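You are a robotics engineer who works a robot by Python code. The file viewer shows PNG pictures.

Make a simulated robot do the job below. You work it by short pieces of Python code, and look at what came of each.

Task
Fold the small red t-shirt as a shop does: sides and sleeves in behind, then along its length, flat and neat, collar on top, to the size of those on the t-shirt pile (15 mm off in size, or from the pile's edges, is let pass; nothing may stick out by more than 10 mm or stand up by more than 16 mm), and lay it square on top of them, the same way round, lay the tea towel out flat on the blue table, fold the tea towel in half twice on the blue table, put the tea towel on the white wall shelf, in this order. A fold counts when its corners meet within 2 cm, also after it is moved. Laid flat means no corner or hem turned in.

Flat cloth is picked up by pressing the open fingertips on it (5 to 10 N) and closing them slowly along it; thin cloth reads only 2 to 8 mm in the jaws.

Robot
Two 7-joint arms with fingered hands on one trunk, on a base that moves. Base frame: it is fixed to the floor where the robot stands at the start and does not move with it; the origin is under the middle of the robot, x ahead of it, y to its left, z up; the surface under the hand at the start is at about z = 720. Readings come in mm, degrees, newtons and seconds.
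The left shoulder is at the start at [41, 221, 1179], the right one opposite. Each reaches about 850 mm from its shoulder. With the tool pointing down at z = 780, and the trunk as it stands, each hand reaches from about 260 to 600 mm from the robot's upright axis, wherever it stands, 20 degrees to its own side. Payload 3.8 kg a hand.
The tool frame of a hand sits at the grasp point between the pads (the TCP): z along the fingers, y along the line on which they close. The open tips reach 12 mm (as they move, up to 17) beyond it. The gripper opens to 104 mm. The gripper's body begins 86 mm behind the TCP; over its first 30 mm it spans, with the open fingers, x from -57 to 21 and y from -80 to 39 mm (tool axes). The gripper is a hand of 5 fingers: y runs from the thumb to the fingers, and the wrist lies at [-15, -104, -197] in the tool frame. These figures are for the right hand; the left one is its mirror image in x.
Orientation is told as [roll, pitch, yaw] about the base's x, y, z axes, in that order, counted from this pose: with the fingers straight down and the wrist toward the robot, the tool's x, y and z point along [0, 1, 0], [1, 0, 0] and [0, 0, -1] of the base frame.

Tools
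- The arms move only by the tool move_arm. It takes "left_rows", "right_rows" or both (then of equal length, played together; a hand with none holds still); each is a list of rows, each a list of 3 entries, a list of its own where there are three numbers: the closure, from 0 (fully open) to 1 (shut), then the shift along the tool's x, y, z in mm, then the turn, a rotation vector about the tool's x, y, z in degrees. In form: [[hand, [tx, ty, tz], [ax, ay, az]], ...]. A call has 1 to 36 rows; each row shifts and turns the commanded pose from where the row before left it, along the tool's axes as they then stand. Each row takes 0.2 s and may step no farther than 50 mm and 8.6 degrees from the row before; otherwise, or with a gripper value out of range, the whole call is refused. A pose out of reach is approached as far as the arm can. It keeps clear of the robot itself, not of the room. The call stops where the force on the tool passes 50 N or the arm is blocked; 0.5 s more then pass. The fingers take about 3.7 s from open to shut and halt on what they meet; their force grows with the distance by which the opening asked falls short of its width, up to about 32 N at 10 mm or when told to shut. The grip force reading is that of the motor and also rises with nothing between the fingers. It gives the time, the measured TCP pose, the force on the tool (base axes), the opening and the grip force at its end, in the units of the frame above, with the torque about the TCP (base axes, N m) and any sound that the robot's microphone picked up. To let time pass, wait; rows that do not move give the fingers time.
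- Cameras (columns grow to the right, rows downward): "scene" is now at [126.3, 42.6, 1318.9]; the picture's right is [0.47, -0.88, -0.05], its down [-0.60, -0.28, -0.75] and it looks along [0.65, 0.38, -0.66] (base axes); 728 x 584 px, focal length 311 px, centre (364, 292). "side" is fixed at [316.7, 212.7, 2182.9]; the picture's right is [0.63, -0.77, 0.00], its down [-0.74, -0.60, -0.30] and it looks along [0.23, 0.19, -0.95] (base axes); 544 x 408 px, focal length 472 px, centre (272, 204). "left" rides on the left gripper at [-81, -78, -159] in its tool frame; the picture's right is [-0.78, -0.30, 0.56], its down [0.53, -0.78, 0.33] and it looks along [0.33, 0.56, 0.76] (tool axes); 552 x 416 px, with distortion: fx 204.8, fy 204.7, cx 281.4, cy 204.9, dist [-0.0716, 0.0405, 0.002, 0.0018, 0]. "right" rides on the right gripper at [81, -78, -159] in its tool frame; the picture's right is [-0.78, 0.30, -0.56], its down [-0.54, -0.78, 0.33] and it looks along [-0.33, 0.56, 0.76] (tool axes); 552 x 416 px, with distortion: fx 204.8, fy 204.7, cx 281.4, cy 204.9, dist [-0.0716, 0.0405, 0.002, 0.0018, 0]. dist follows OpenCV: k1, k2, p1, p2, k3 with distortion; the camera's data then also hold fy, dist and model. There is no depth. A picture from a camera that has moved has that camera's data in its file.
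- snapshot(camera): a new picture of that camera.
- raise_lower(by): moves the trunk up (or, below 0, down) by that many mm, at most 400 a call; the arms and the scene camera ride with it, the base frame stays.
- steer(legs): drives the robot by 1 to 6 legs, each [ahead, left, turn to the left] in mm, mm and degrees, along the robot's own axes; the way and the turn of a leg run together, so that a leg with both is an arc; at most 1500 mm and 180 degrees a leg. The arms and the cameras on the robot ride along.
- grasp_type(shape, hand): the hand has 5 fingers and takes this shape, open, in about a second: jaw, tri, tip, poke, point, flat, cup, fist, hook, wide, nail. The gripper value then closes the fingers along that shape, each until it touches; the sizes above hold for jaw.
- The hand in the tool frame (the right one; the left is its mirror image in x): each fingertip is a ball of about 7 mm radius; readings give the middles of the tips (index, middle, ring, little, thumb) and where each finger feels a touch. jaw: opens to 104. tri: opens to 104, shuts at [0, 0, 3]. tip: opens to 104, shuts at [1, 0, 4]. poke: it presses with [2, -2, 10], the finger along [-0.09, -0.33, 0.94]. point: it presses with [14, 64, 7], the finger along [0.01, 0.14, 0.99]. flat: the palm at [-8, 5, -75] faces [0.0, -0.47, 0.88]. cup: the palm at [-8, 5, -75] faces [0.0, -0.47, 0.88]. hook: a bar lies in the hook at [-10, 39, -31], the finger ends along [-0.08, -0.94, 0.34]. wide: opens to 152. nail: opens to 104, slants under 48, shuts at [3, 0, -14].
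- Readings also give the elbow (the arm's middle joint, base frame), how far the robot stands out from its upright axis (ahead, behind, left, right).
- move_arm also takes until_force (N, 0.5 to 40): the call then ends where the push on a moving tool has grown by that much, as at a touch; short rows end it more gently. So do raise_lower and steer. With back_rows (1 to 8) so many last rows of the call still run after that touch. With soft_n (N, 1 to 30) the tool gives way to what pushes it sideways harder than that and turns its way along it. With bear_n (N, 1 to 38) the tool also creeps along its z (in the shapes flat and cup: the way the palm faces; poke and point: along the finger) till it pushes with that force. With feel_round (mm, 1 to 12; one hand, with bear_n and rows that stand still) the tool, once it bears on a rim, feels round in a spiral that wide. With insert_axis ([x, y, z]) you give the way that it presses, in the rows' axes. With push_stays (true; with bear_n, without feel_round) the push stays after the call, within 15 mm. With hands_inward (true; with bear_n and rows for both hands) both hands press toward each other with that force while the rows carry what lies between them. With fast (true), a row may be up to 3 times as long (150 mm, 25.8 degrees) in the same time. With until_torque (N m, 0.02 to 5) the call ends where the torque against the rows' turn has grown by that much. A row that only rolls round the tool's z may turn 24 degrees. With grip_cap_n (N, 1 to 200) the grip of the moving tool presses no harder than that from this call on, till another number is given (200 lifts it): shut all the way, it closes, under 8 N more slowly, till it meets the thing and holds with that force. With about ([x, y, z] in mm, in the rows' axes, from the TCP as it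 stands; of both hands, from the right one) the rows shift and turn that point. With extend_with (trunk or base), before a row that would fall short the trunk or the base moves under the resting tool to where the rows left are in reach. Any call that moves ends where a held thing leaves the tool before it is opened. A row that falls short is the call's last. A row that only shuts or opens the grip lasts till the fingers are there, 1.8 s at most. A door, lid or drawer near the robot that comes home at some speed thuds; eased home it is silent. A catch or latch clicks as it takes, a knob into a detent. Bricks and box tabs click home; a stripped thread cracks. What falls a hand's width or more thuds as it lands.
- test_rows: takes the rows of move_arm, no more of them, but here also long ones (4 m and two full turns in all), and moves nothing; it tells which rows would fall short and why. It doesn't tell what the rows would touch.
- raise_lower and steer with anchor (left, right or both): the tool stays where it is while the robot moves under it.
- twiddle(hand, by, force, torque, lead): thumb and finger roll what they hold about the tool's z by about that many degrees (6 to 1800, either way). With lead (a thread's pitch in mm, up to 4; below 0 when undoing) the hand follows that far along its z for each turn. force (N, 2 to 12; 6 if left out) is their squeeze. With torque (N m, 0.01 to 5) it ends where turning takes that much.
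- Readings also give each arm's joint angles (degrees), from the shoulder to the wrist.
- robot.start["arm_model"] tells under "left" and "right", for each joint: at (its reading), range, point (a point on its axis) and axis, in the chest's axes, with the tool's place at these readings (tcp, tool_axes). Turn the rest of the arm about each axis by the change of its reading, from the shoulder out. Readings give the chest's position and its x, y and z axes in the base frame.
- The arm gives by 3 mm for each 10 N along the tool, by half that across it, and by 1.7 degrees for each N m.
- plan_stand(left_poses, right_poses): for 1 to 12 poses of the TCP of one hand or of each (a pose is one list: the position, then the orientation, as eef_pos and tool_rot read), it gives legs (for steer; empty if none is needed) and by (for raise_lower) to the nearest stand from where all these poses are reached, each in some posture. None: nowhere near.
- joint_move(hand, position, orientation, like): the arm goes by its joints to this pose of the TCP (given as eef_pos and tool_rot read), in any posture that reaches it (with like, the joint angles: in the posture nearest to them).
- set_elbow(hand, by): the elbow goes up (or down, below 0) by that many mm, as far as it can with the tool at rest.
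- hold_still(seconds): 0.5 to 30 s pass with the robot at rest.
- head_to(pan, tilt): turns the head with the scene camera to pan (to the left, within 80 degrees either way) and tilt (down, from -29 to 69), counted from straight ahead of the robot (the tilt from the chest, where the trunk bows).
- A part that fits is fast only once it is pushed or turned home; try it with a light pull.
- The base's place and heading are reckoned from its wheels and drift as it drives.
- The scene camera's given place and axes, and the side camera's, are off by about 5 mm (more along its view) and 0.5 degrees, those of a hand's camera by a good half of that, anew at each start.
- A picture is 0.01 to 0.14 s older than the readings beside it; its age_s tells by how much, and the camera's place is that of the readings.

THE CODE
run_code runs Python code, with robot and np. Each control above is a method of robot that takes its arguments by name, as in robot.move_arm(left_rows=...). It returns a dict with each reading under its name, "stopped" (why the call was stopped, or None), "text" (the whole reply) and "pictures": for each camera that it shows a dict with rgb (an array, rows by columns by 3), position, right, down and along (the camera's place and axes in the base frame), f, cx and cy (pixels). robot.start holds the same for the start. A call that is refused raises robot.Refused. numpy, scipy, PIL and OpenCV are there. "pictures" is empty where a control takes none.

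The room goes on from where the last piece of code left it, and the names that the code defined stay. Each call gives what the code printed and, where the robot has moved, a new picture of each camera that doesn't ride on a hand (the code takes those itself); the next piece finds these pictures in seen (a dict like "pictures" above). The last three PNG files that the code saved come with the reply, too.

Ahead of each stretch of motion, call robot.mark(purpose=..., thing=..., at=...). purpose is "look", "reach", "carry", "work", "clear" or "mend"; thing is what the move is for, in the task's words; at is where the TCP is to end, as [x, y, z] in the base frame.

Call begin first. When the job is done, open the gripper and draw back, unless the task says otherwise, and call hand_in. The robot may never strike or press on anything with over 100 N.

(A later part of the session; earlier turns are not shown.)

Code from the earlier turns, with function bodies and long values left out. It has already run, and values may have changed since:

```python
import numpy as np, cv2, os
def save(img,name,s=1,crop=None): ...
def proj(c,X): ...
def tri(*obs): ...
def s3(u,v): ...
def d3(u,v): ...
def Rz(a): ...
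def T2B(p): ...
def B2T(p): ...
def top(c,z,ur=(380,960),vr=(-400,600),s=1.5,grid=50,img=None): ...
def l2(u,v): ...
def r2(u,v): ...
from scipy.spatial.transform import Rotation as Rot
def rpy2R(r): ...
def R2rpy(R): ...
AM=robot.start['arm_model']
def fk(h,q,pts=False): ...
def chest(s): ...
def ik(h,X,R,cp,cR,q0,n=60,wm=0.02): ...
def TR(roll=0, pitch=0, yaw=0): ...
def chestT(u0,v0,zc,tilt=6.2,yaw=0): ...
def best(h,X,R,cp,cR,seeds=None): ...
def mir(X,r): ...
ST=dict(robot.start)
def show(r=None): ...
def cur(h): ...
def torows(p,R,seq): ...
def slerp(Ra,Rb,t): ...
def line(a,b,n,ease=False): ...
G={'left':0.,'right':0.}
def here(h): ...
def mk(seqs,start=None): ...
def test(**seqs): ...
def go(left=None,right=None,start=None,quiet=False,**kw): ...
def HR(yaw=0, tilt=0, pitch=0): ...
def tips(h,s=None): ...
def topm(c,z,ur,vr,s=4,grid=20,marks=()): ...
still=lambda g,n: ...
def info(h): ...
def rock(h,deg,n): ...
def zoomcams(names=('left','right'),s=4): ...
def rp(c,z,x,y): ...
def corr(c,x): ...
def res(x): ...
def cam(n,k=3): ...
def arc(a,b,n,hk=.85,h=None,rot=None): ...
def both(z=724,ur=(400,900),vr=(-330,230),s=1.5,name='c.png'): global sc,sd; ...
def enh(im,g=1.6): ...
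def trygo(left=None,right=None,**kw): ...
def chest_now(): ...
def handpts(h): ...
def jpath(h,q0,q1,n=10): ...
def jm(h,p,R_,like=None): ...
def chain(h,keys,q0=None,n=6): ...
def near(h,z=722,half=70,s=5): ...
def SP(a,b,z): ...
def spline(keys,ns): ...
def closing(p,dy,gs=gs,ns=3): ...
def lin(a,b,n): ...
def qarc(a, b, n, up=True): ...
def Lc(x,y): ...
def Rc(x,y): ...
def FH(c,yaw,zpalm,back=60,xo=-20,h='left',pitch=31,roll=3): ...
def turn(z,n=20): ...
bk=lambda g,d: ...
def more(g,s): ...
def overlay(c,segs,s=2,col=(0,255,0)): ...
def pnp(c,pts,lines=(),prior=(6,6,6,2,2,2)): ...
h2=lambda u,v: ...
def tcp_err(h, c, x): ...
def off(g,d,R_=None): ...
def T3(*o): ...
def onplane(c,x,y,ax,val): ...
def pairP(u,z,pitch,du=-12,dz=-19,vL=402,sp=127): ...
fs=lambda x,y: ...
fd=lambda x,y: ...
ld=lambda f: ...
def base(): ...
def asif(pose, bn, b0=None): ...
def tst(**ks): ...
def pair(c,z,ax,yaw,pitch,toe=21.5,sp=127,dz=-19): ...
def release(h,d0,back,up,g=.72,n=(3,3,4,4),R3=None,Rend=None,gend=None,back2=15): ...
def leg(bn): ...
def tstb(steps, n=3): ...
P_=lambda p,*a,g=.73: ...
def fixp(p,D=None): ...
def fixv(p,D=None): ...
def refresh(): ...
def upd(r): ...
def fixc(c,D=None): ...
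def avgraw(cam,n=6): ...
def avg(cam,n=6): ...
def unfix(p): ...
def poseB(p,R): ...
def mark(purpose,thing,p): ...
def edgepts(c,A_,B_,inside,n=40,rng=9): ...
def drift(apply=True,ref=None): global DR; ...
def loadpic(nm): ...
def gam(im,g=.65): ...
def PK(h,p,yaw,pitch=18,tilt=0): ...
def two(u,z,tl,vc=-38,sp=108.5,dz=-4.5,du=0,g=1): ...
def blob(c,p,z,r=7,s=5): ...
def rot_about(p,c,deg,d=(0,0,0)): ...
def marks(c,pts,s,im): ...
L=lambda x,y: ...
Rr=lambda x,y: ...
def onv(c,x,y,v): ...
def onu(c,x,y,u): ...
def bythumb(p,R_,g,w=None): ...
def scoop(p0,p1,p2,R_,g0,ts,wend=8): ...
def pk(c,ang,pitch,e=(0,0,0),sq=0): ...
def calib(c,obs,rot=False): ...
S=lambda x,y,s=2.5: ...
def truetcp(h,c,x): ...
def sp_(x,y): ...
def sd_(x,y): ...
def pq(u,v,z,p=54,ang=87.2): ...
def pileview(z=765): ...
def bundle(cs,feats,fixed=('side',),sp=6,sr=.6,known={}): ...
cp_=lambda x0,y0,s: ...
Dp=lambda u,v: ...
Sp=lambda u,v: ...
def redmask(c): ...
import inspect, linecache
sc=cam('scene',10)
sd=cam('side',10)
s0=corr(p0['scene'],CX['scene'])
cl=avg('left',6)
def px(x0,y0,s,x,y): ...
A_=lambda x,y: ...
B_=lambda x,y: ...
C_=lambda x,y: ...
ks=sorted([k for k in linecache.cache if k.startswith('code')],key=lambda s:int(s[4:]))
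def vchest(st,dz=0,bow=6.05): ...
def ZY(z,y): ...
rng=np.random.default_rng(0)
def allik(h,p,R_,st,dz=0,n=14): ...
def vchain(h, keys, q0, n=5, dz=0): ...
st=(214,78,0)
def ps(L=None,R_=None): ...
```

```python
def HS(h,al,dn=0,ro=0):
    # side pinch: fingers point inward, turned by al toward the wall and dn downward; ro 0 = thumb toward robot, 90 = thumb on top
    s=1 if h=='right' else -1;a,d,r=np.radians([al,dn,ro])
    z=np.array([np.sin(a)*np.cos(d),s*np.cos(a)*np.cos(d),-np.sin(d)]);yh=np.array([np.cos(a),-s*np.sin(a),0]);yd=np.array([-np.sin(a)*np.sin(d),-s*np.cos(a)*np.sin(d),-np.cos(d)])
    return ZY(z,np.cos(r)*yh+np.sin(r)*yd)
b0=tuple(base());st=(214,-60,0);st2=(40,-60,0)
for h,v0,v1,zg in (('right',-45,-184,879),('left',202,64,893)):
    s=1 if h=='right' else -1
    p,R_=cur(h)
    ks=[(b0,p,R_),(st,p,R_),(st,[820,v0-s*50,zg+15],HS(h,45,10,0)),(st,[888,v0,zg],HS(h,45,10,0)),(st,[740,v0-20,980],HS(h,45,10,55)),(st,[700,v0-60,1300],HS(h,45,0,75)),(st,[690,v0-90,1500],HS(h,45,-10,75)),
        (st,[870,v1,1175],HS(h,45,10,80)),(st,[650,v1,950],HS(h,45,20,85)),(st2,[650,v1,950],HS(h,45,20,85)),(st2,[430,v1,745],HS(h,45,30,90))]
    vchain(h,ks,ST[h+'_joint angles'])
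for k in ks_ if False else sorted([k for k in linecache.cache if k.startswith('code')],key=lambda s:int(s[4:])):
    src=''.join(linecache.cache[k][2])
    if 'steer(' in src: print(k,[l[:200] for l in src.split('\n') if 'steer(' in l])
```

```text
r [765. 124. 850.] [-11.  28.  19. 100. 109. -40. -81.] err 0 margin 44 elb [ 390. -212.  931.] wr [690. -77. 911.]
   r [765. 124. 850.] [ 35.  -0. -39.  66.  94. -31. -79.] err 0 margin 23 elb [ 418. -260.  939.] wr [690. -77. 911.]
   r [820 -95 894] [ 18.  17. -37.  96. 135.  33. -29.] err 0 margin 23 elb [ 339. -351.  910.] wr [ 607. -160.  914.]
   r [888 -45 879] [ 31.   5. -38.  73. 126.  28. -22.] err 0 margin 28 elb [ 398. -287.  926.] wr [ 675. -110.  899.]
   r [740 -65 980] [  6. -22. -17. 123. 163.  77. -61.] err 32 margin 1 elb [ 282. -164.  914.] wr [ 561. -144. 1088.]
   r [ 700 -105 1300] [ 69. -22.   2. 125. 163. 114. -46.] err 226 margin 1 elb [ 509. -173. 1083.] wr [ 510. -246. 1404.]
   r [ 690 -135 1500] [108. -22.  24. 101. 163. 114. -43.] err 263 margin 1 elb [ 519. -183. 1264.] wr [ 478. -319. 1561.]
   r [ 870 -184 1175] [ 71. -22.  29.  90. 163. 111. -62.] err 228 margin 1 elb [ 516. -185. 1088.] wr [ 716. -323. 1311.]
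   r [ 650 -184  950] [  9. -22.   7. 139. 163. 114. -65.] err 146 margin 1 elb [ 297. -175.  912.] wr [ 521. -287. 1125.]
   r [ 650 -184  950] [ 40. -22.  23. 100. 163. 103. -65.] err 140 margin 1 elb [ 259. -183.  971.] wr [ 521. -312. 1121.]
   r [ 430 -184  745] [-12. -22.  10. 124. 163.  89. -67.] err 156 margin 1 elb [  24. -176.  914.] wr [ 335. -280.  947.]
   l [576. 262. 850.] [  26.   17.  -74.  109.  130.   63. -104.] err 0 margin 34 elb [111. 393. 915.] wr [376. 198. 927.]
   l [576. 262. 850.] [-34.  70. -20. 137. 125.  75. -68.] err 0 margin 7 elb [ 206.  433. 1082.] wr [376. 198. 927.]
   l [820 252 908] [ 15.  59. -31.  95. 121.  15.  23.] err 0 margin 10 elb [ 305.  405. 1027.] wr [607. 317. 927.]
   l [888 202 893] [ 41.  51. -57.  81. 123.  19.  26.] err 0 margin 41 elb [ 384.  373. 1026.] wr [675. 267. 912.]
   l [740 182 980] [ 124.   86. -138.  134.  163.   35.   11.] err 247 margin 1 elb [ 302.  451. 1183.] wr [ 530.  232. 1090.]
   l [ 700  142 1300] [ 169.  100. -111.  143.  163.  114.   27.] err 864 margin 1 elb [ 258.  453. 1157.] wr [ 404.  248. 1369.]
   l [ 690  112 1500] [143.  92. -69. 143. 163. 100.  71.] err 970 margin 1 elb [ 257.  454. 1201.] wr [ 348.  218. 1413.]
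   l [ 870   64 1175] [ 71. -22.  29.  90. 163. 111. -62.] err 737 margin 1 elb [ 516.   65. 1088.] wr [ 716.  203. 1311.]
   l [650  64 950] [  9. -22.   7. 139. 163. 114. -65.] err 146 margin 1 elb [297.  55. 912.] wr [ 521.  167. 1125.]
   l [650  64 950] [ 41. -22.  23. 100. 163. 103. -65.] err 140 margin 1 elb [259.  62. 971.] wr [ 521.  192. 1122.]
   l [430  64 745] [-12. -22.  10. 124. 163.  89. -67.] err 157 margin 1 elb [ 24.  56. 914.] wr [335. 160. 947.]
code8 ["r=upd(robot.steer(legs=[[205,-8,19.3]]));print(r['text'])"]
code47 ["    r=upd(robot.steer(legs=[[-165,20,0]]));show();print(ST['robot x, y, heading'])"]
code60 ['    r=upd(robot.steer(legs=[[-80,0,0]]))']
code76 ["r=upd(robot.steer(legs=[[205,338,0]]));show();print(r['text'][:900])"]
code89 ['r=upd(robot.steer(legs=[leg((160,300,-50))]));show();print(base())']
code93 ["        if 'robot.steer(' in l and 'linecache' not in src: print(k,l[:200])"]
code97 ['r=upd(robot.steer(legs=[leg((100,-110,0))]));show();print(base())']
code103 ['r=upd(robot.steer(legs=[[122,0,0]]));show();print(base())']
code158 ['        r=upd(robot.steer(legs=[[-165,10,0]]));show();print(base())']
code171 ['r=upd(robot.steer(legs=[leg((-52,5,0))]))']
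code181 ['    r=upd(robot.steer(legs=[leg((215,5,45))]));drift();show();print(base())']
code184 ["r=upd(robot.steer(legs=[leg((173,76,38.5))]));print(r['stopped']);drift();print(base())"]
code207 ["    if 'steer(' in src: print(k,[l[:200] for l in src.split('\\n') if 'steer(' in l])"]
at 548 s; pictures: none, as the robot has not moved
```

```python
h='right'
for p,o,s_ in (([888,-45,879],(45,10,0),st),([740,-65,980],(45,10,45),st),([700,-105,1300],(45,-10,60),st),([690,-135,1500],(45,-25,60),st),([870,-184,1175],(45,0,70),st),([650,-184,950],(45,15,80),st2),([430,-184,745],(45,30,90),st2),([430,-184,745],(30,30,75),st2),([430,-184,745],(60,25,75),(-40,-60,0))):
    print(p,o)
    for q,m in allik(h,p,HS(h,*o),s_,0,24): print('    ',q,m)
```

```text
[888, -45, 879] (45, 10, 0)
     [ 39.  13. -54.  73. 131.  36.  -9.] 33
     [  81.   15. -119.   73.  -21.  -58. -149.] 23
     [ 22. -12. -15.  73. -52. -14. 130.] 11
[740, -65, 980] (45, 10, 45)
     [  84.   42.  -98.  124. -163.   69.   28.] 1
     [ 102.   38. -115.  124.   21.  -64. -139.] 20
     [ 10.  -4. -26. 124. -11. -73. 132.] 19
[700, -105, 1300] (45, -10, 60)
     [ -12.  131.   50.  131.   71.  -38. -138.] 13
     [ 117.   57.  -78.  132.   63.  -63. -152.] 12
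     [  56.   -7.  -12.  132.   15. -113.  154.] 2
     [ 127.   58.  -88.  132. -115.   59.   31.] 12
     [ -16.  129.   54.  131. -110.   40.   41.] 13
[690, -135, 1500] (45, -25, 60)
     [ -11.  128.   66.  113.   89.  -41. -156.] 16
     [  87.   -9.   -2.  113.   19. -111.  158.] 4
     [ 135.   54.  -74.  113.   76.  -59. -159.] 13
     [ -6. 129.  61. 113. -89.  38.  24.] 18
     [ 118.   49.  -55.  113. -110.   69.   18.] 31
[870, -184, 1175] (45, 0, 70)
     [  74.   45.  -47.   99. -116.   64.  -11.] 45
     [-28. 146.  29.  99. 131. -12. 159.] 1
     [ 54.   4.  -2.  99.  29. -94. 142.] 21
     [-40. 135.  47.  99. -79.  24.  -3.] 12
     [109.  54. -92.  99. -99.  44.  -3.] 45
[650, -184, 950] (45, 15, 80)
     [ 30.   0.  -1. 102.  21. -92. 137.] 23
     [  43.   38.  -35.  102. -128.   71.  -14.] 36
     [  81.   54.  -86.  102. -111.   47.    2.] 42
     [-55. 140.  38. 102. -93.  19.  13.] 7
[430, -184, 745] (45, 30, 90)
     [-14.  -3.  -3. 121.  12. -85. 137.] 20
     [  19.   56.  -53.  121. -143.   58.   12.] 21
     [  70.   60. -110.  121.   38.  -43. -143.] 23
[430, -184, 745] (30, 30, 75)
     [  -2.   44.  -30.  121. -149.   63.  -28.] 15
     [  47.   63.  -86.  121. -146.   47.    3.] 18
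     [-14.   6.  -5. 121.  17. -78. 117.] 23
     [  84.   58. -127.  121.   29.  -37. -155.] 17
[430, -184, 745] (60, 25, 75)
     [ -7.  -8.  -6. 112.  -4. -69. 142.] 15
     [  68.   50. -106.  112.   23.  -53. -129.] 32
     [  27.   46.  -60.  112. -162.   62.   24.] 2
at 548 s; pictures: none, as the robot has not moved
```

```python
Ry=lambda a:Rot.from_euler('y',a,degrees=True).as_matrix()
for h,v0,v1,zg in (('right',-45,-184,879),('left',202,64,893)):
    s=1 if h=='right' else -1
    ks=[(st,[820,v0-s*50,zg+15],HS(h,45,10,0)),(st,[888,v0,zg],HS(h,45,10,0)),(st,[750,v0-20,980],HS(h,45,10,35)),(st,[710,v0-60,1300],HS(h,45,-20,50)),(st,[700,v0-90,1495],HS(h,45,-35,50)),
        (st,[870,v1,1175],HS(h,45,0,65)),(st,[690,v1,990],HS(h,45,10,75)),(st2,[690,v1,990],HS(h,45,10,75)),(st2,[430,v1,745],HS(h,45,25,85)),(st2,[430,v1-s*60,830],HS(h,45,25,60)),(st2,[560,v1,830],HR(45*s,0,10)),(st,[860,v1,780],HR(45*s,0,10))]
    q=vchain(h,ks,[20,0,-20,90,-45,-25,135])
    ks=[(st,[862,v1,728],HR(45*s,0,0)),(st,[700,v1,900],Ry(-35)@HR(45*s,0,0)),(st2,[700,v1,900],Ry(-35)@HR(45*s,0,0)),(st2,[440,v1,750],Ry(-100)@HR(45*s,0,0))]
    vchain(h,ks,q,dz=-100)
```

```text
r [820 -95 894] [  9.   0. -20.  96. -35. -21. 120.] err 0 margin 23 elb [ 298. -272.  892.] wr [ 607. -160.  913.]
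   r [888 -45 879] [ 23. -12. -16.  73. -53. -14. 131.] err 0 margin 11 elb [ 363. -215.  917.] wr [ 675. -110.  898.]
   r [750 -65 980] [ 10.  -2. -27. 122. -16. -66. 127.] err 0 margin 18 elb [ 299. -257.  893.] wr [ 552. -130. 1061.]
   r [ 710 -105 1300] [ 45.  -8. -15. 136.   5. -94. 145.] err 0 margin 7 elb [ 457. -231.  975.] wr [ 506. -197. 1299.]
   r [ 700 -135 1495] [ 76. -10.  -6. 120.  10. -95. 152.] err 0 margin 10 elb [ 534. -225. 1112.] wr [ 502. -222. 1439.]
   r [ 870 -184 1175] [ 53.   2.  -1. 101.  25. -93. 137.] err 0 margin 15 elb [ 487. -291. 1004.] wr [ 690. -283. 1263.]
   r [ 690 -184  990] [  9.   2.  -1. 136.  23. -98. 140.] err 0 margin 8 elb [ 298. -292.  892.] wr [ 535. -280. 1120.]
   r [ 690 -184  990] [ 37.   1.  -1.  96.  23. -87. 134.] err 0 margin 15 elb [ 255. -285.  946.] wr [ 535. -280. 1120.]
   r [ 430 -184  745] [-18.  -2.  -3. 122.  15. -76. 132.] err 0 margin 21 elb [ -11. -272.  903.] wr [ 317. -263.  921.]
   r [ 430 -244  830] [-24.   6.   2. 138.  13. -73. 118.] err 0 margin 6 elb [ -39. -311.  915.] wr [ 282. -299.  989.]
   r [ 560 -184  830] [ 36.  47. -44. 104.  59. -46.  -8.] err 0 margin 11 elb [ 204. -481. 1006.] wr [ 474. -292. 1006.]
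   r [ 860 -184  780] [ 51.  25. -47.  60.  72. -44. -36.] err 0 margin 47 elb [ 462. -388. 1004.] wr [ 774. -292.  956.]
   r [ 862 -184  728] [ 61.  25. -51.  60.  67. -57. -25.] err 0 margin 48 elb [ 490. -381.  937.] wr [ 799. -268.  925.]
   r [ 700 -184  900] [ 37.  64. -40. 137.  29. -48.  18.] err 0 margin 7 elb [ 350. -534.  968.] wr [ 535. -269. 1025.]
   r [ 700 -184  900] [ 58.  42. -49.  96.  45. -41.  -7.] err 0 margin 15 elb [ 276. -459.  954.] wr [ 535. -268. 1025.]
   r [ 440 -184  750] [-22.   5.  -6.  95. -21.  62. -32.] err 0 margin 26 elb [ -30. -301.  811.] wr [ 257. -268.  653.]
   l [820 252 908] [  6.  44. -10.  95.   9.  -6. 118.] err 0 margin 49 elb [283. 359. 967.] wr [607. 317. 927.]
   l [888 202 893] [ 21.  30. -15.  81.  25.  -7.  92.] err 0 margin 51 elb [349. 300. 941.] wr [675. 267. 912.]
   l [750 182 980] [  2.  16.  10. 127.  29. -63. 105.] err 0 margin 17 elb [264. 247. 901.] wr [ 552.  247. 1061.]
   l [ 710  142 1300] [ 44.  12.  12. 136.  39. -95. 141.] err 0 margin 6 elb [451. 227. 974.] wr [ 506.  235. 1299.]
   l [ 700  112 1495] [ 77.  -2.   7. 121.  24. -99. 146.] err 0 margin 10 elb [ 540.  156. 1115.] wr [ 502.  199. 1440.]
   l [ 870   64 1175] [ 53.   2.  -1. 101.  25. -92. 137.] err 0 margin 16 elb [ 487.  172. 1004.] wr [ 690.  163. 1263.]
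   l [690  64 990] [  9.   2.  -1. 136.  24. -98. 140.] err 0 margin 8 elb [298. 172. 892.] wr [ 535.  160. 1120.]
   l [690  64 990] [ 37.   1.  -1.  96.  23. -87. 134.] err 0 margin 15 elb [255. 165. 946.] wr [ 535.  160. 1120.]
   l [430  64 745] [-18.  -1.  -3. 122.  15. -76. 132.] err 0 margin 22 elb [-11. 152. 903.] wr [317. 143. 922.]
   l [430 124 830] [-24.   6.   3. 138.  13. -73. 118.] err 0 margin 6 elb [-39. 190. 915.] wr [282. 179. 989.]
   l [560  64 830] [ 35.  47. -44. 104.  59. -46.  -8.] err 0 margin 12 elb [ 204.  361. 1006.] wr [ 474.  172. 1006.]
   l [860  64 780] [ 51.  26. -46.  60.  72. -44. -36.] err 0 margin 48 elb [ 462.  267. 1004.] wr [774. 172. 956.]
   l [862  64 728] [ 61.  25. -51.  60.  67. -57. -25.] err 0 margin 48 elb [490. 261. 938.] wr [799. 148. 925.]
   l [700  64 900] [ 37.  64. -40. 137.  29. -48.  18.] err 0 margin 7 elb [349. 414. 968.] wr [ 535.  148. 1025.]
   l [700  64 900] [ 58.  42. -49.  96.  45. -41.  -7.] err 0 margin 15 elb [276. 339. 954.] wr [ 535.  148. 1025.]
   l [440  64 750] [-22.   5.  -6.  95. -21.  62. -32.] err 0 margin 26 elb [-31. 181. 811.] wr [257. 148. 653.]
at 548 s; pictures: none, as the robot has not moved
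```

```python
def handpts(h):
    s=1 if h=='right' else -1
    P=[[0,0,10],[6,40,5],[0,-40,5],[24,45,-70],[-58,45,-70],[-58,30,-20],[-58,-30,-110],[24,-68,-90],[-15,-104,-197],[100,-78,-159],[81,-100,-159],[81,-55,-159],[-60,-80,-170],[30,-80,-170]]
    return np.array(P,float)*[s,1,1]
def jsim(h,q0,q1,stand,dz=0,n=8):
    cp,cR=vchest(stand,dz)
    for t in np.linspace(0,1,n+1):
        q=np.array(q0)*(1-t)+np.array(q1)*t;x,r=fk(h,q);X=cp+cR@x;Pp=X+handpts(h)@(cR@r).T
        print('   ',X.round(),'min z',Pp[:,2].min().round(),'max u',Pp[:,0].max().round(),'v',Pp[:,1].min().round(),Pp[:,1].max().round(),'max z',Pp[:,2].max().round())
cp,cR=vchest(st)
qr=ik('right',[790,-115,920],HS('right',45,10,0),cp,cR,[9,0,-20,96,-35,-21,120])[0];print(qr.round())
jsim('right',[35,0,-39,66,94,-31,-79],qr,st)
ql=ik('left',[760,255,925],HS('left',45,10,0),cp,cR,[6,44,-10,95,9,-6,118])[0];print(ql.round())
jsim('left',[-34,70,-20,137,125,75,-68],ql,st)
print(tstb([((175,20,18),here('left'),here('right')),((214,-60,0),here('left'),here('right'))],8))
```

```text
[  3.   2. -18. 107. -26. -25. 110.]
    [765. 119. 841.] min z 809.0 max u 820.0 v -81.0 150.0 max z 923.0
    [757. 108. 834.] min z 804.0 max u 816.0 v -87.0 137.0 max z 930.0
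    [755.  92. 831.] min z 804.0 max u 816.0 v -95.0 117.0 max z 946.0
    [759.  71. 832.] min z 810.0 max u 817.0 v -109.0 91.0 max z 961.0
    [767.  45. 839.] min z 820.0 max u 814.0 v -126.0 56.0 max z 979.0
    [777.  13. 850.] min z 825.0 max u 816.0 v -143.0 23.0 max z 997.0
    [786. -25. 868.] min z 833.0 max u 825.0 v -158.0 -6.0 max z 1014.0
    [791. -69. 891.] min z 846.0 max u 827.0 v -171.0 -42.0 max z 1031.0
    [ 790. -115.  920.] min z 866.0 max u 823.0 v -203.0 -83.0 max z 1046.0
[-11.  42.   4. 109.  26.  -8. 100.]
    [581. 260. 855.] min z 824.0 max u 613.0 v 107.0 318.0 max z 937.0
    [628. 230. 901.] min z 868.0 max u 654.0 v 111.0 302.0 max z 983.0
    [654. 201. 942.] min z 910.0 max u 677.0 v 125.0 290.0 max z 1015.0
    [669. 178. 969.] min z 910.0 max u 691.0 v 146.0 276.0 max z 1033.0
    [680. 164. 979.] min z 909.0 max u 704.0 v 141.0 270.0 max z 1038.0
    [693. 162. 975.] min z 907.0 max u 722.0 v 139.0 279.0 max z 1037.0
    [712. 176. 962.] min z 903.0 max u 745.0 v 152.0 292.0 max z 1046.0
    [736. 207. 944.] min z 898.0 max u 770.0 v 180.0 307.0 max z 1051.0
    [760. 255. 925.] min z 871.0 max u 793.0 v 223.0 343.0 max z 1051.0
every row is in reach
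at 548 s; pictures: scene, side
```

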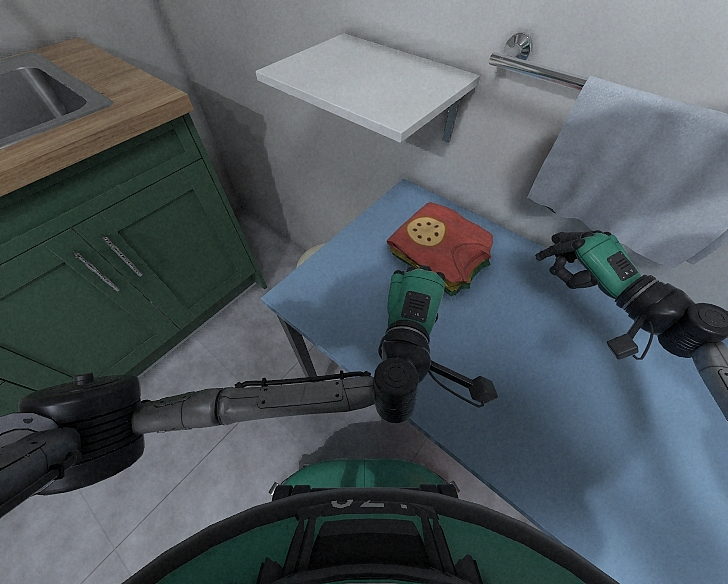

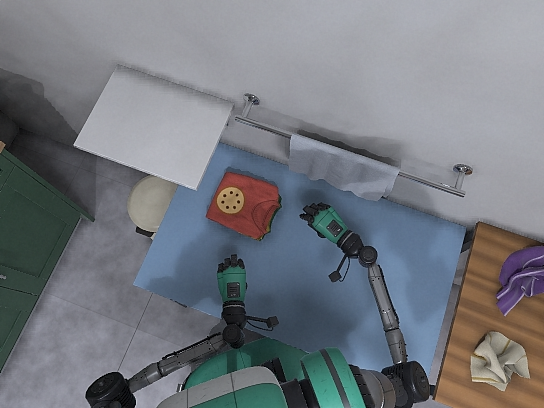

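```python
def legs(*sts):
    b=base();o=[]
    for bn in sts:
        d=Rz(np.radians(-b[2]))@np.r_[np.array(bn[:2])-b[:2],0];th=np.radians(bn[2]-b[2])
        if abs(th)>1e-3: d=Rz(-th/2)@d*(th/2)/np.sin(th/2)
        o.append([float(round(d[0])),float(round(d[1])),float(round(bn[2]-b[2],1))]);b=np.array(bn,float)
    return o
mark('reach','tea towel',[888,-45,879])
lg=legs((172,-15,10),(212,-60,0));print(lg)
r=upd(robot.steer(legs=lg,anchor='both'));drift();show();print(base())
```

```text
[[-37.0, -90.0, -28.1], [36.0, -48.0, -10.0]]
drift [-5.17 -7.88 -0.44] n 90 mad 1.32
t 553.9 stopped None
  left T [578.3 260.8 849.5] rpyT [  0.2 -41.9  22.6] F [ 0.2 -0.7  0.1] w 0.0 gf 0.1 q [ 18.  82. -75. 136. 132.  87. -60.] elb [ 272.  442. 1114.]
  right T [768.  125.7 849.7] rpyT [ -0.1 -45.8  66.7] F [-0.3  0.7  0.4] w 0.0 gf 0.1 q [ 37.   1. -41.  66.  97. -30. -78.] elb [ 430. -268.  943.]
[215.2961393  -65.58253845   1.16156468]
at 554 s; pictures: scene, side
```

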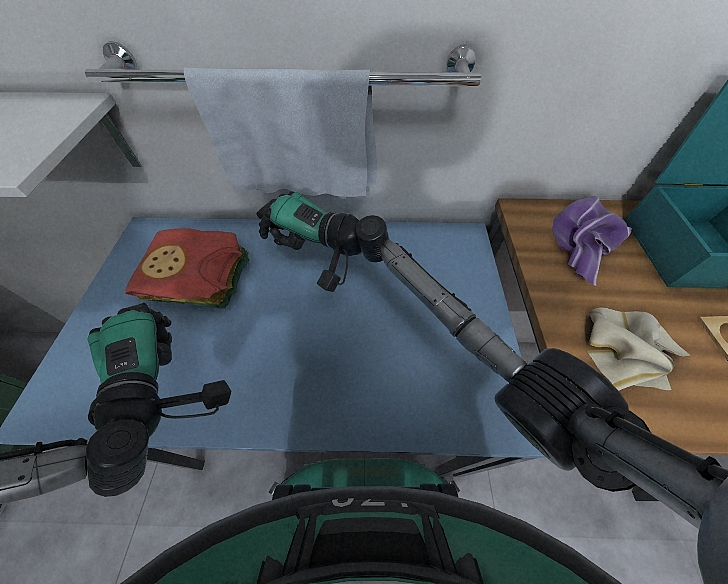

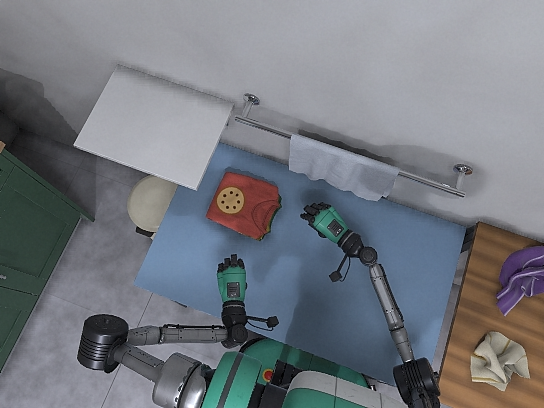

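```python
jsim('left',ST['left_joint angles'],ql,tuple(base()),n=5)
mark('reach','tea towel',[888,-45,879])
jm('right',[800,-110,912],HS('right',45,10,0),like=qr)
upd(robot.grasp_type(shape='tip',hand='right'));G['right']=0
print(ST['right_fingertips'])
```

```text
[575. 262. 850.] min z 820.0 max u 608.0 v 105.0 318.0 max z 932.0
    [652. 155. 932.] min z 900.0 max u 677.0 v 87.0 246.0 max z 1006.0
    [673.  91. 997.] min z 916.0 max u 700.0 v 69.0 203.0 max z 1052.0
    [ 689.   80. 1012.] min z 921.0 max u 728.0 v 59.0 211.0 max z 1059.0
    [726. 131. 982.] min z 914.0 max u 760.0 v 109.0 256.0 max z 1063.0
    [755. 260. 925.] min z 871.0 max u 787.0 v 228.0 348.0 max z 1051.0
t 558.0 stopped None
  left T [578.6 260.4 849.7] rpyT [  0.2 -41.9  22.6] F [ 0.5 -0.9  0.3] w 0.0 gf 0.1 q [ 18.  82. -75. 136. 132.  87. -60.] elb [ 272.  442. 1114.]
  right T [ 800.1 -110.1  912.3] rpyT [ 80.1   0.1 -45.1] F [-0.7  0.9  0. ] w 0.0 gf 0.0 q [  5.   5. -21. 105. -34. -26. 122.] elb [ 286. -301.  891.]
[[0.5, 58.2, 2.3], [-9.1, -3.4, -46.6], [-24.5, -7.5, -55.4], [-36.5, -8.8, -62.4], [0.2, -57.0, 2.2]]
at 559 s; pictures: scene, side
```

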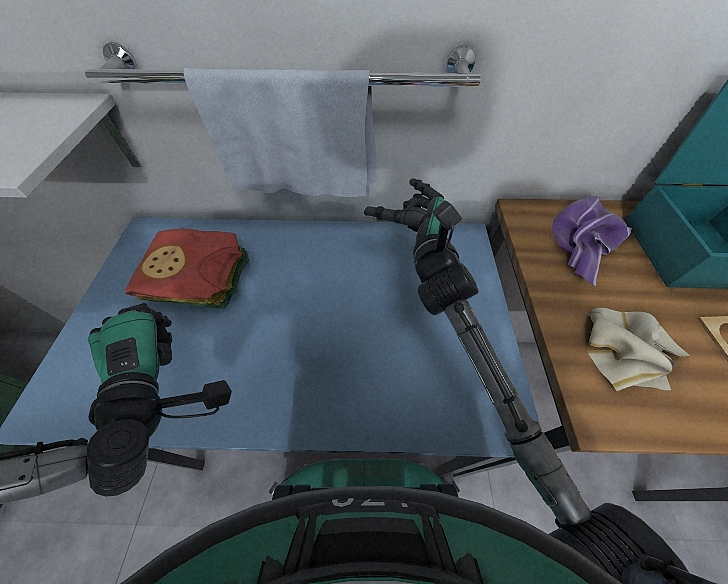

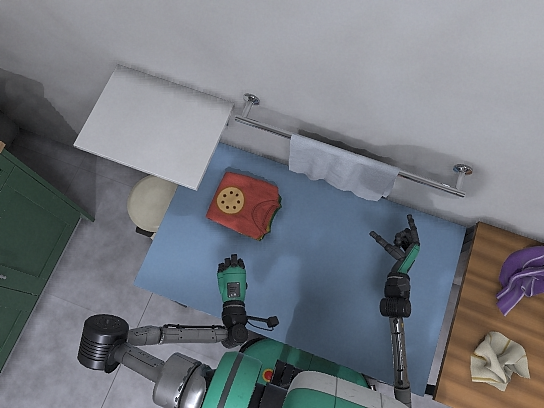

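```python
stn=tuple(base());cp,cR=vchest(stn)
for o in ((45,10,0),(40,15,10),(40,15,20)):
  for q0 in ([20,60,-30,100,40,-20,70],[35,65,-50,100,60,-20,50]):
    q,e,a,m=ik('left',[790,255,920],HS('left',*o),cp,cR,q0);print(o,q.round(),round(e),round(m))
jsim('left',ST['left_joint angles'],q,stn,n=6)
```

```text
(45, 10, 0) [ -1.  41.  -2. 102.  38.  -9.  86.] 0 42
(45, 10, 0) [ -1.  38.  -0. 102.  46. -10.  76.] 0 42
(40, 15, 10) [  2.  50.  -5. 103.  48. -19.  90.] 0 41
(40, 15, 10) [  2.  50.  -5. 103.  48. -18.  90.] 0 41
(40, 15, 20) [  3.  48.  -2. 105.  49. -29.  95.] 0 39
(40, 15, 20) [  3.  51.  -4. 105.  48. -27.  99.] 0 39
    [576. 261. 850.] min z 819.0 max u 608.0 v 105.0 318.0 max z 932.0
    [649. 177. 904.] min z 873.0 max u 677.0 v 94.0 263.0 max z 987.0
    [683. 115. 954.] min z 911.0 max u 710.0 v 94.0 223.0 max z 1024.0
    [702.  87. 979.] min z 919.0 max u 734.0 v 68.0 221.0 max z 1052.0
    [728.  98. 976.] min z 927.0 max u 764.0 v 80.0 242.0 max z 1075.0
    [763. 153. 954.] min z 902.0 max u 802.0 v 131.0 281.0 max z 1086.0
    [790. 255. 920.] min z 863.0 max u 822.0 v 224.0 338.0 max z 1078.0
at 559 s; pictures: none, as the robot has not moved
```

```python
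mark('reach','tea towel',[888,202,893])
upd(robot.grasp_type(shape='tip',hand='left'));G['left']=0
L=line(here('left'),(np.array([745,250,920.]),HS('left',45,10,0),.62),12,True)
R_=line(here('right'),(np.array([850,-78,905.]),HS('right',45,10,0),.62),12,True)
if trygo(L,R_):
    q=ik('left',[835,238,905],HS('left',42,12,8),cp,cR,[12,50,-15,95,40,-15,85])[0];print(q.round())
    jsim('left',ST['left_joint angles'],q,stn,n=4)
```

```text
Traceback (most recent call last):
  File "code214", line 5, in <module>
    if trygo(L,R_):
       ~~~~~^^^^^^
  File "code22", line 16, in trygo
    return go(left,right,**kw)
  File "code9", line 28, in go
    r=upd(robot.move_arm(**mk(seqs,start),**kw))
          ~~~~~~~~~~~~~~^^^^^^^^^^^^^^^^^^^^^^^
Refused: row 5 steps farther than a row can; nothing moved
at 560 s; pictures: scene, side
```

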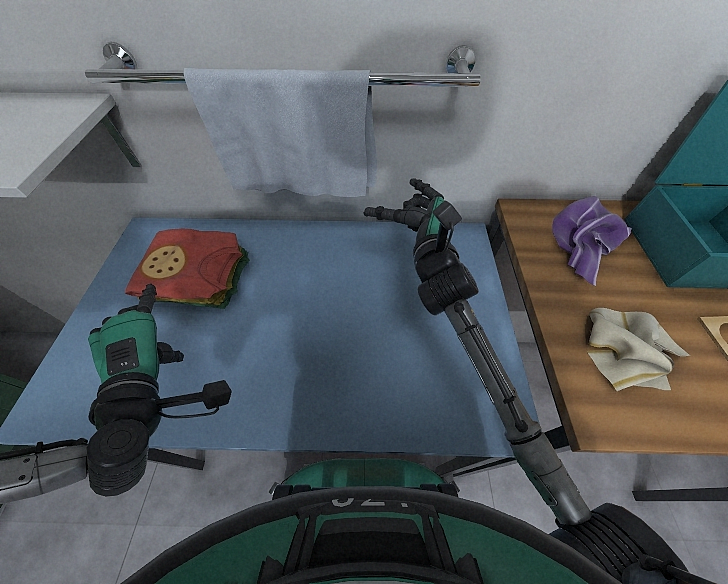

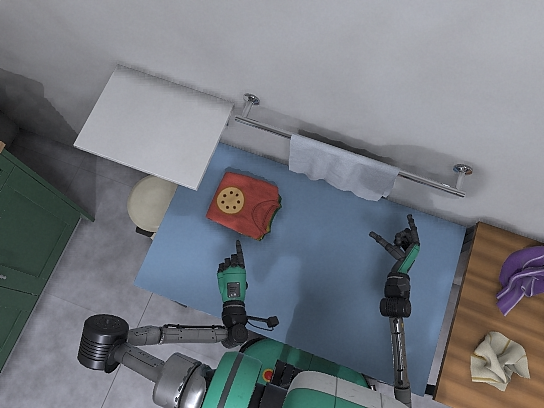

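```python
L=line(here('left'),(np.array([745,250,920.]),HS('left',45,10,0),.62),15,True)
R_=line(here('right'),(np.array([850,-78,905.]),HS('right',45,10,0),.62),15,True)
print(min((p+handpts('left')@R.T)[:,2].min() for p,R,g in L[3:]))
if trygo(L,R_):
    q=ik('left',[835,238,905],HS('left',42,12,8),cp,cR,[12,50,-15,95,40,-15,85])[0];print(q.round())
    jsim('left',ST['left_joint angles'],q,stn,n=4)
```

```text
837.1643723149264
t 565.8 stopped None
  left T [744.9 250.4 919.8] rpyT [-80.2   0.1  45.1] F [ 0.4 -2.9  1. ] w 39.0 gf 0.0 q [ 28.  81. -61. 111. 116.  34.  43.] elb [ 289.  442. 1123.]
  right T [850.2 -77.5 905. ] rpyT [ 80.    0.1 -45.1] F [0.1 0.8 0.1] w 38.2 gf 0.0 q [ 18.   6. -28.  91. -42. -28. 137.] elb [ 348. -299.  902.]
[ 12.  41. -11.  93.  45. -16.  85.]
    [742. 252. 920.] min z 866.0 max u 774.0 v 220.0 340.0 max z 1046.0
    [768. 187. 947.] min z 892.0 max u 804.0 v 161.0 293.0 max z 1059.0
    [792. 163. 957.] min z 902.0 max u 829.0 v 139.0 283.0 max z 1068.0
    [817. 180. 945.] min z 889.0 max u 854.0 v 155.0 290.0 max z 1066.0
    [835. 238. 905.] min z 849.0 max u 868.0 v 207.0 323.0 max z 1046.0
at 566 s; pictures: scene, side
```

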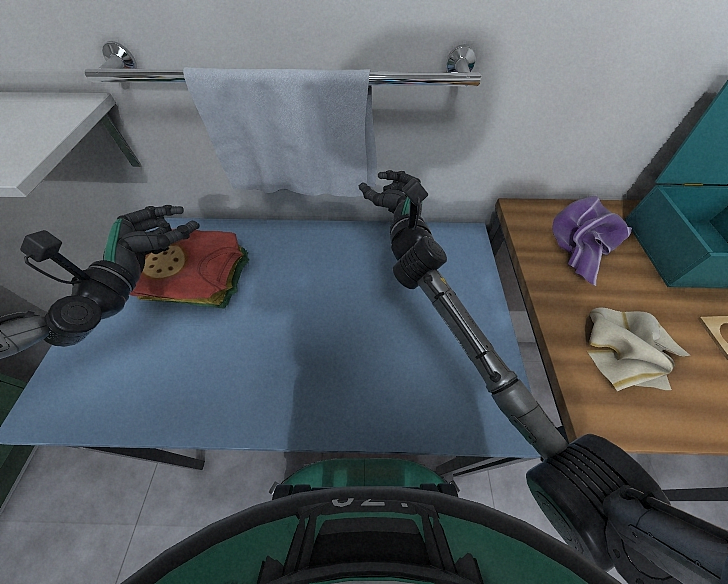

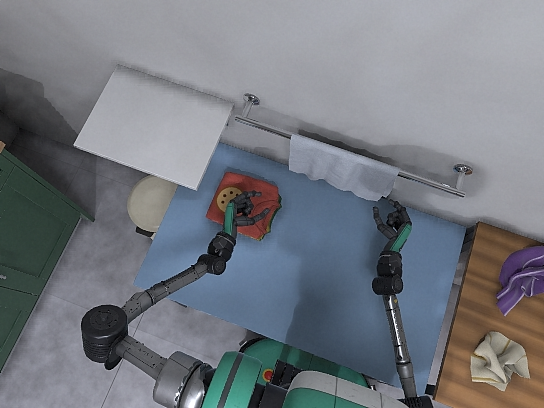

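```python
cl1=avg('left',5)
q=ik('left',[822,243,903],HS('left',42,12,8),cp,cR,[12,50,-15,95,40,-15,85])[0]
jm('left',[822,243,903],HS('left',42,12,8),like=q)
cl=avg('left',6);cr=avg('right',6);sc=cam('scene',6);sd=cam('side',6)
save(enh(cl['rgb']),'a.png',2.5);save(enh(cr['rgb']),'b.png',2.5)
save(enh(sc['rgb'][40:280,150:450]),'c.png',4)
```

```text
t 568.5 stopped None
  left T [821.9 242.3 903.5] rpyT [-78.    7.7  43.8] F [ 0.4 -2.9  1.5] w 39.8 gf 0.0 q [  8.  41.  -7.  96.  45. -16.  84.] elb [286. 345. 959.]
  right T [850.1 -77.7 905.1] rpyT [ 80.    0.1 -45.2] F [-0.8  0.6  0.3] w 39.4 gf 0.1 q [ 18.   6. -28.  91. -42. -28. 137.] elb [ 348. -299.  902.]
at 569 s; pictures: scene, side, a.png, b.png, c.png
```

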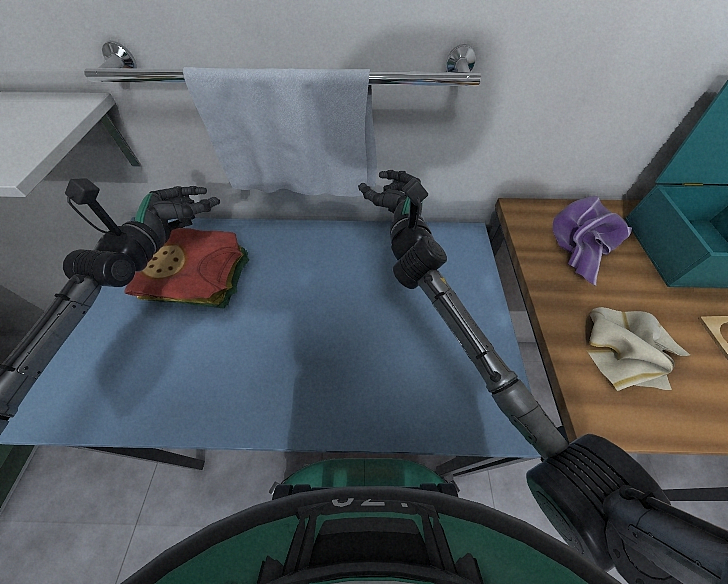

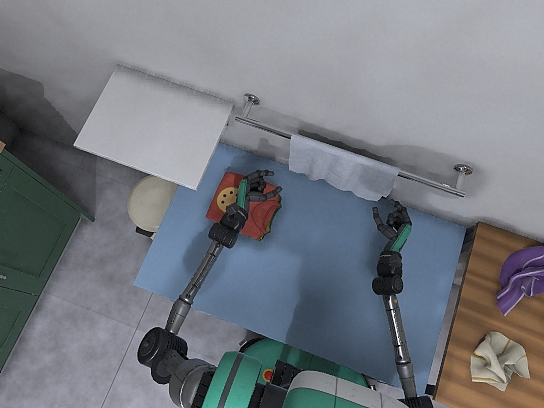

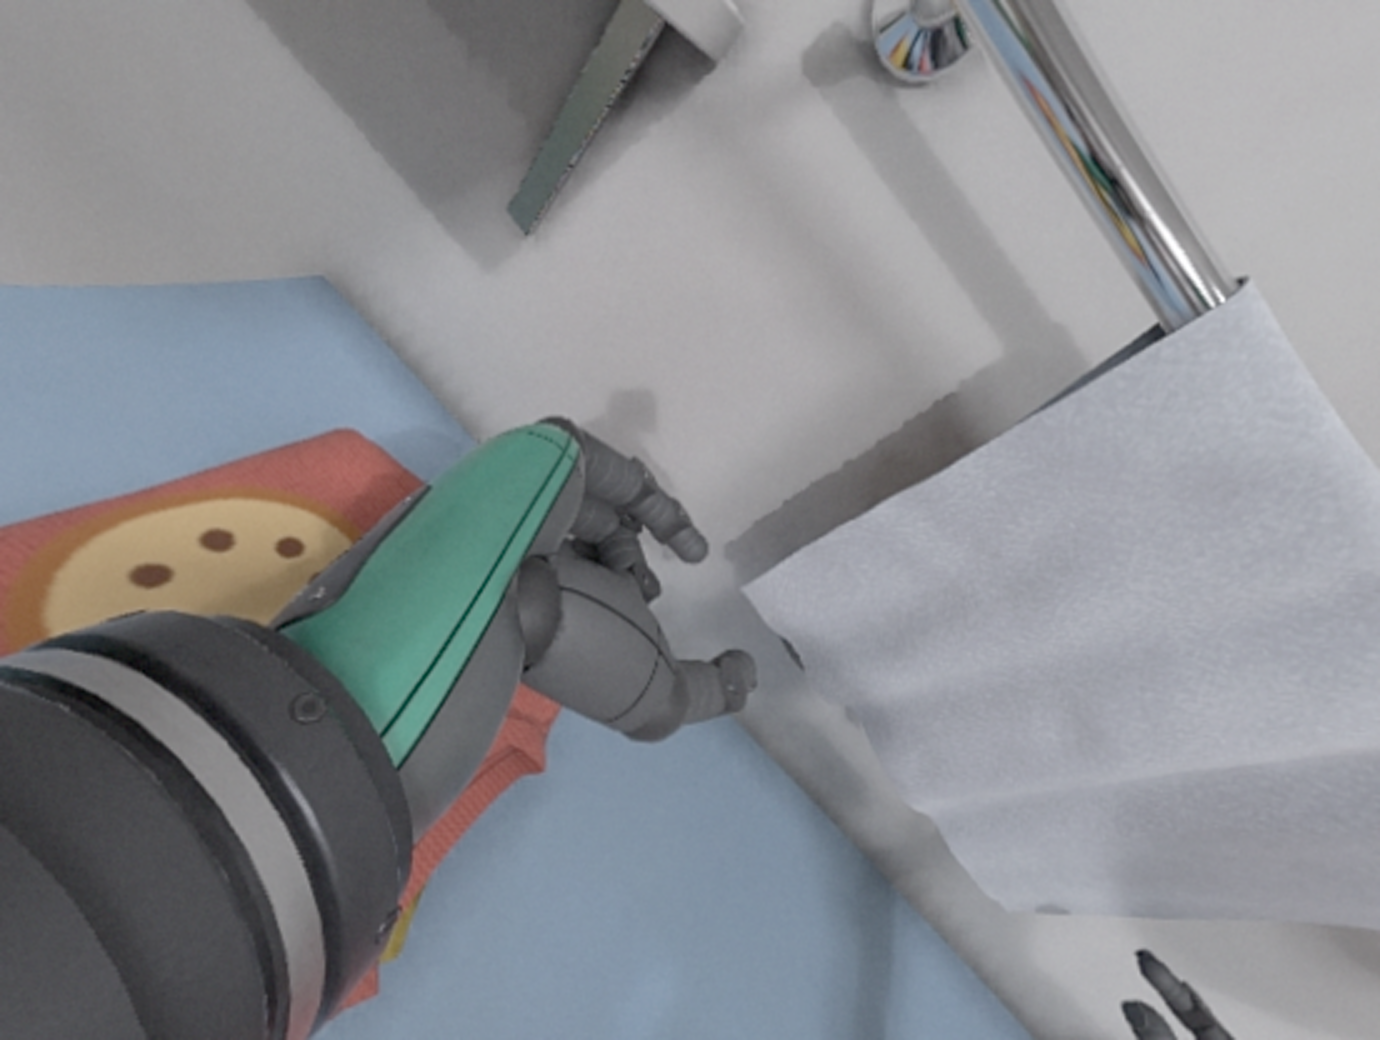

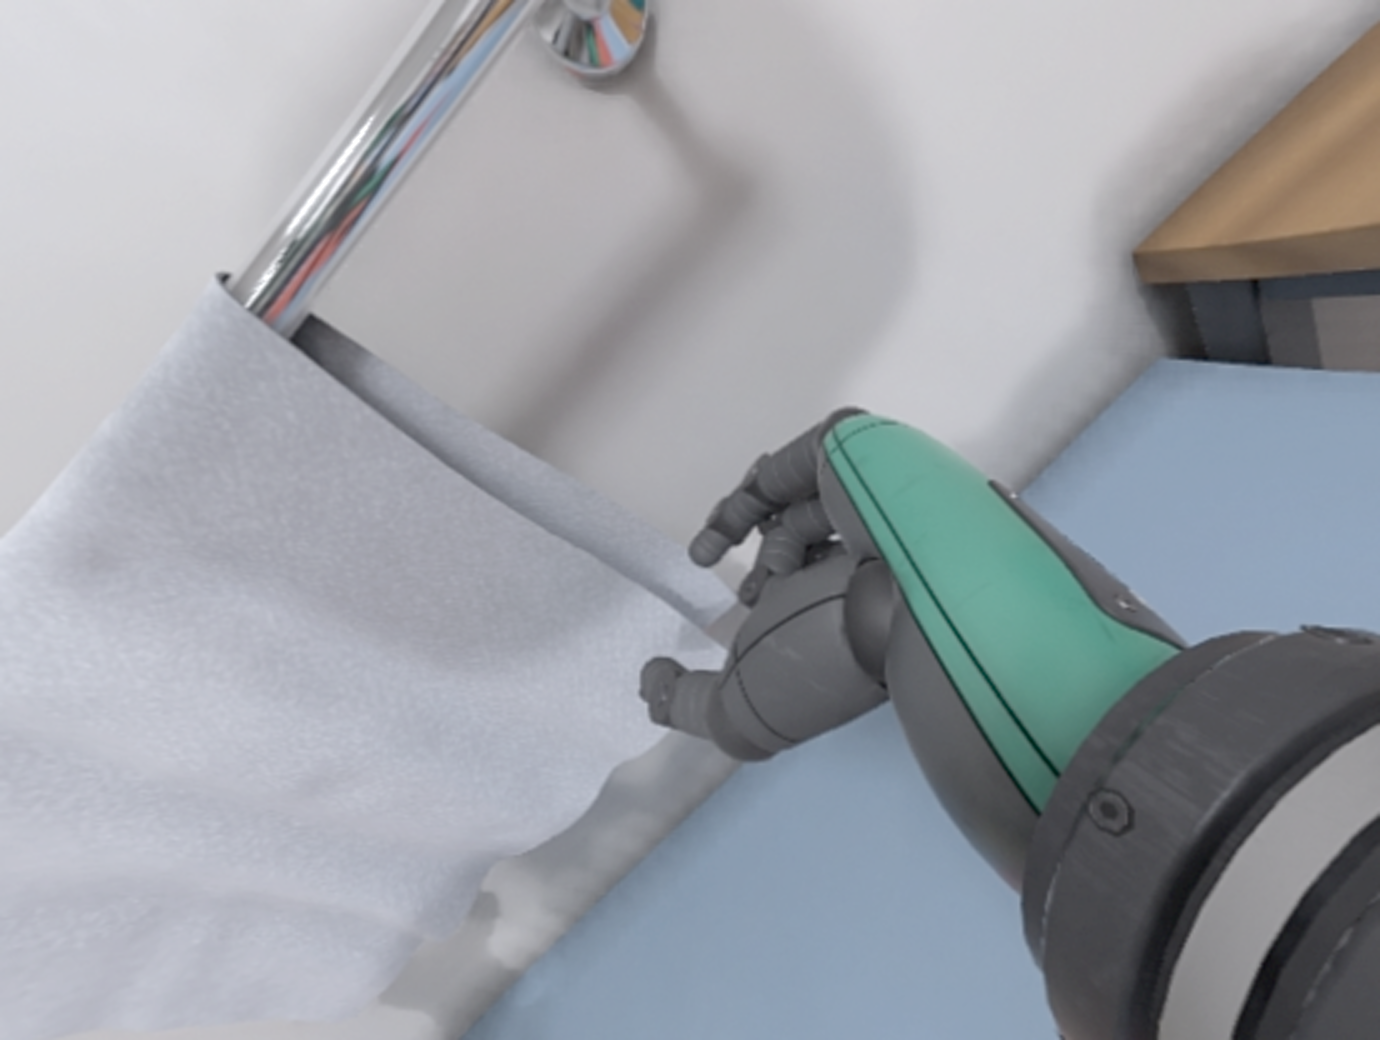

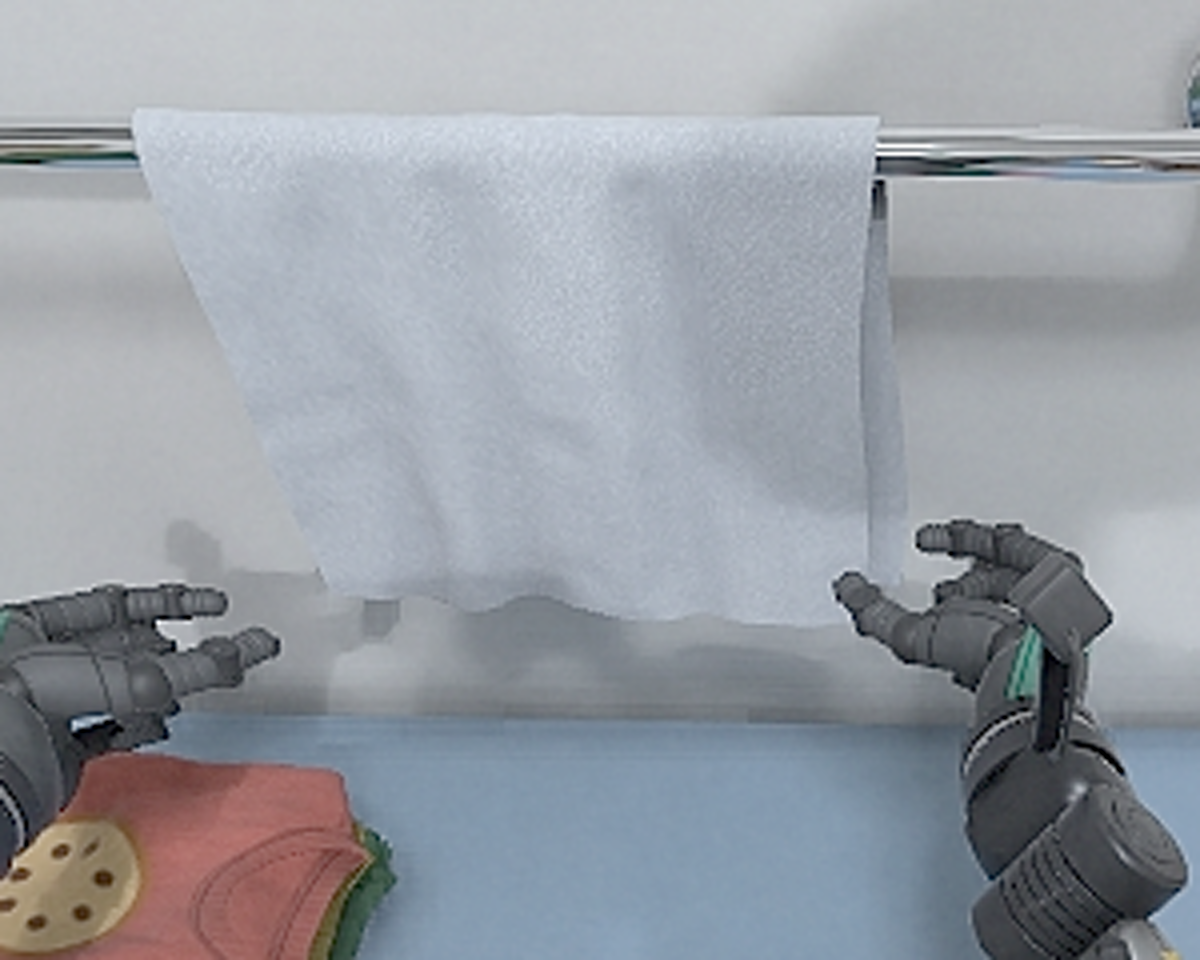

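```python
def dots(c,Xs,s=4,crop=None,cols=None):
    im=enh(c['rgb']);x0,y0,x1,y1=crop or (0,0,im.shape[1],im.shape[0])
    im=cv2.resize(im[y0:y1,x0:x1],None,fx=s,fy=s,interpolation=cv2.INTER_CUBIC)
    for i,X in enumerate(Xs):
        p=proj(c,T2B(np.array(X,float)))
        if np.isnan(p).any(): continue
        q_=(int((p[0]-x0+.5)*s),int((p[1]-y0+.5)*s));cv2.circle(im,q_,3,(255,0,0) if cols is None else cols[i],-1)
    return im
FLc=np.array([887,218,877.]);BLc=np.array([905,193,861.]);FRc=np.array([886,-60,862.]);BRc=np.array([902,-82,872.])
Xs=[FLc,BLc,FRc,BRc,[895,222,1091],[897,-62,1089],*tips('left')[[0,4]],*tips('right')[[0,4]]]
print(np.round(Xs[6:],1))
save(np.hstack([dots(cl,Xs,5,(230,170,370,310)),dots(cr,Xs,5,(210,170,350,310))]),'a.png')
save(dots(sc,Xs,6,(180,150,420,230)),'b.png')
save(dots(sd,Xs,8,(245,150,415,230)),'c.png')
```

```text
[[843.7 258.  899.4]
 [803.9 221.7 906.1]
 [871.5 -93.9 903.9]
 [832.8 -56.8 904.2]]
at 569 s; pictures: a.png, b.png, c.png
```

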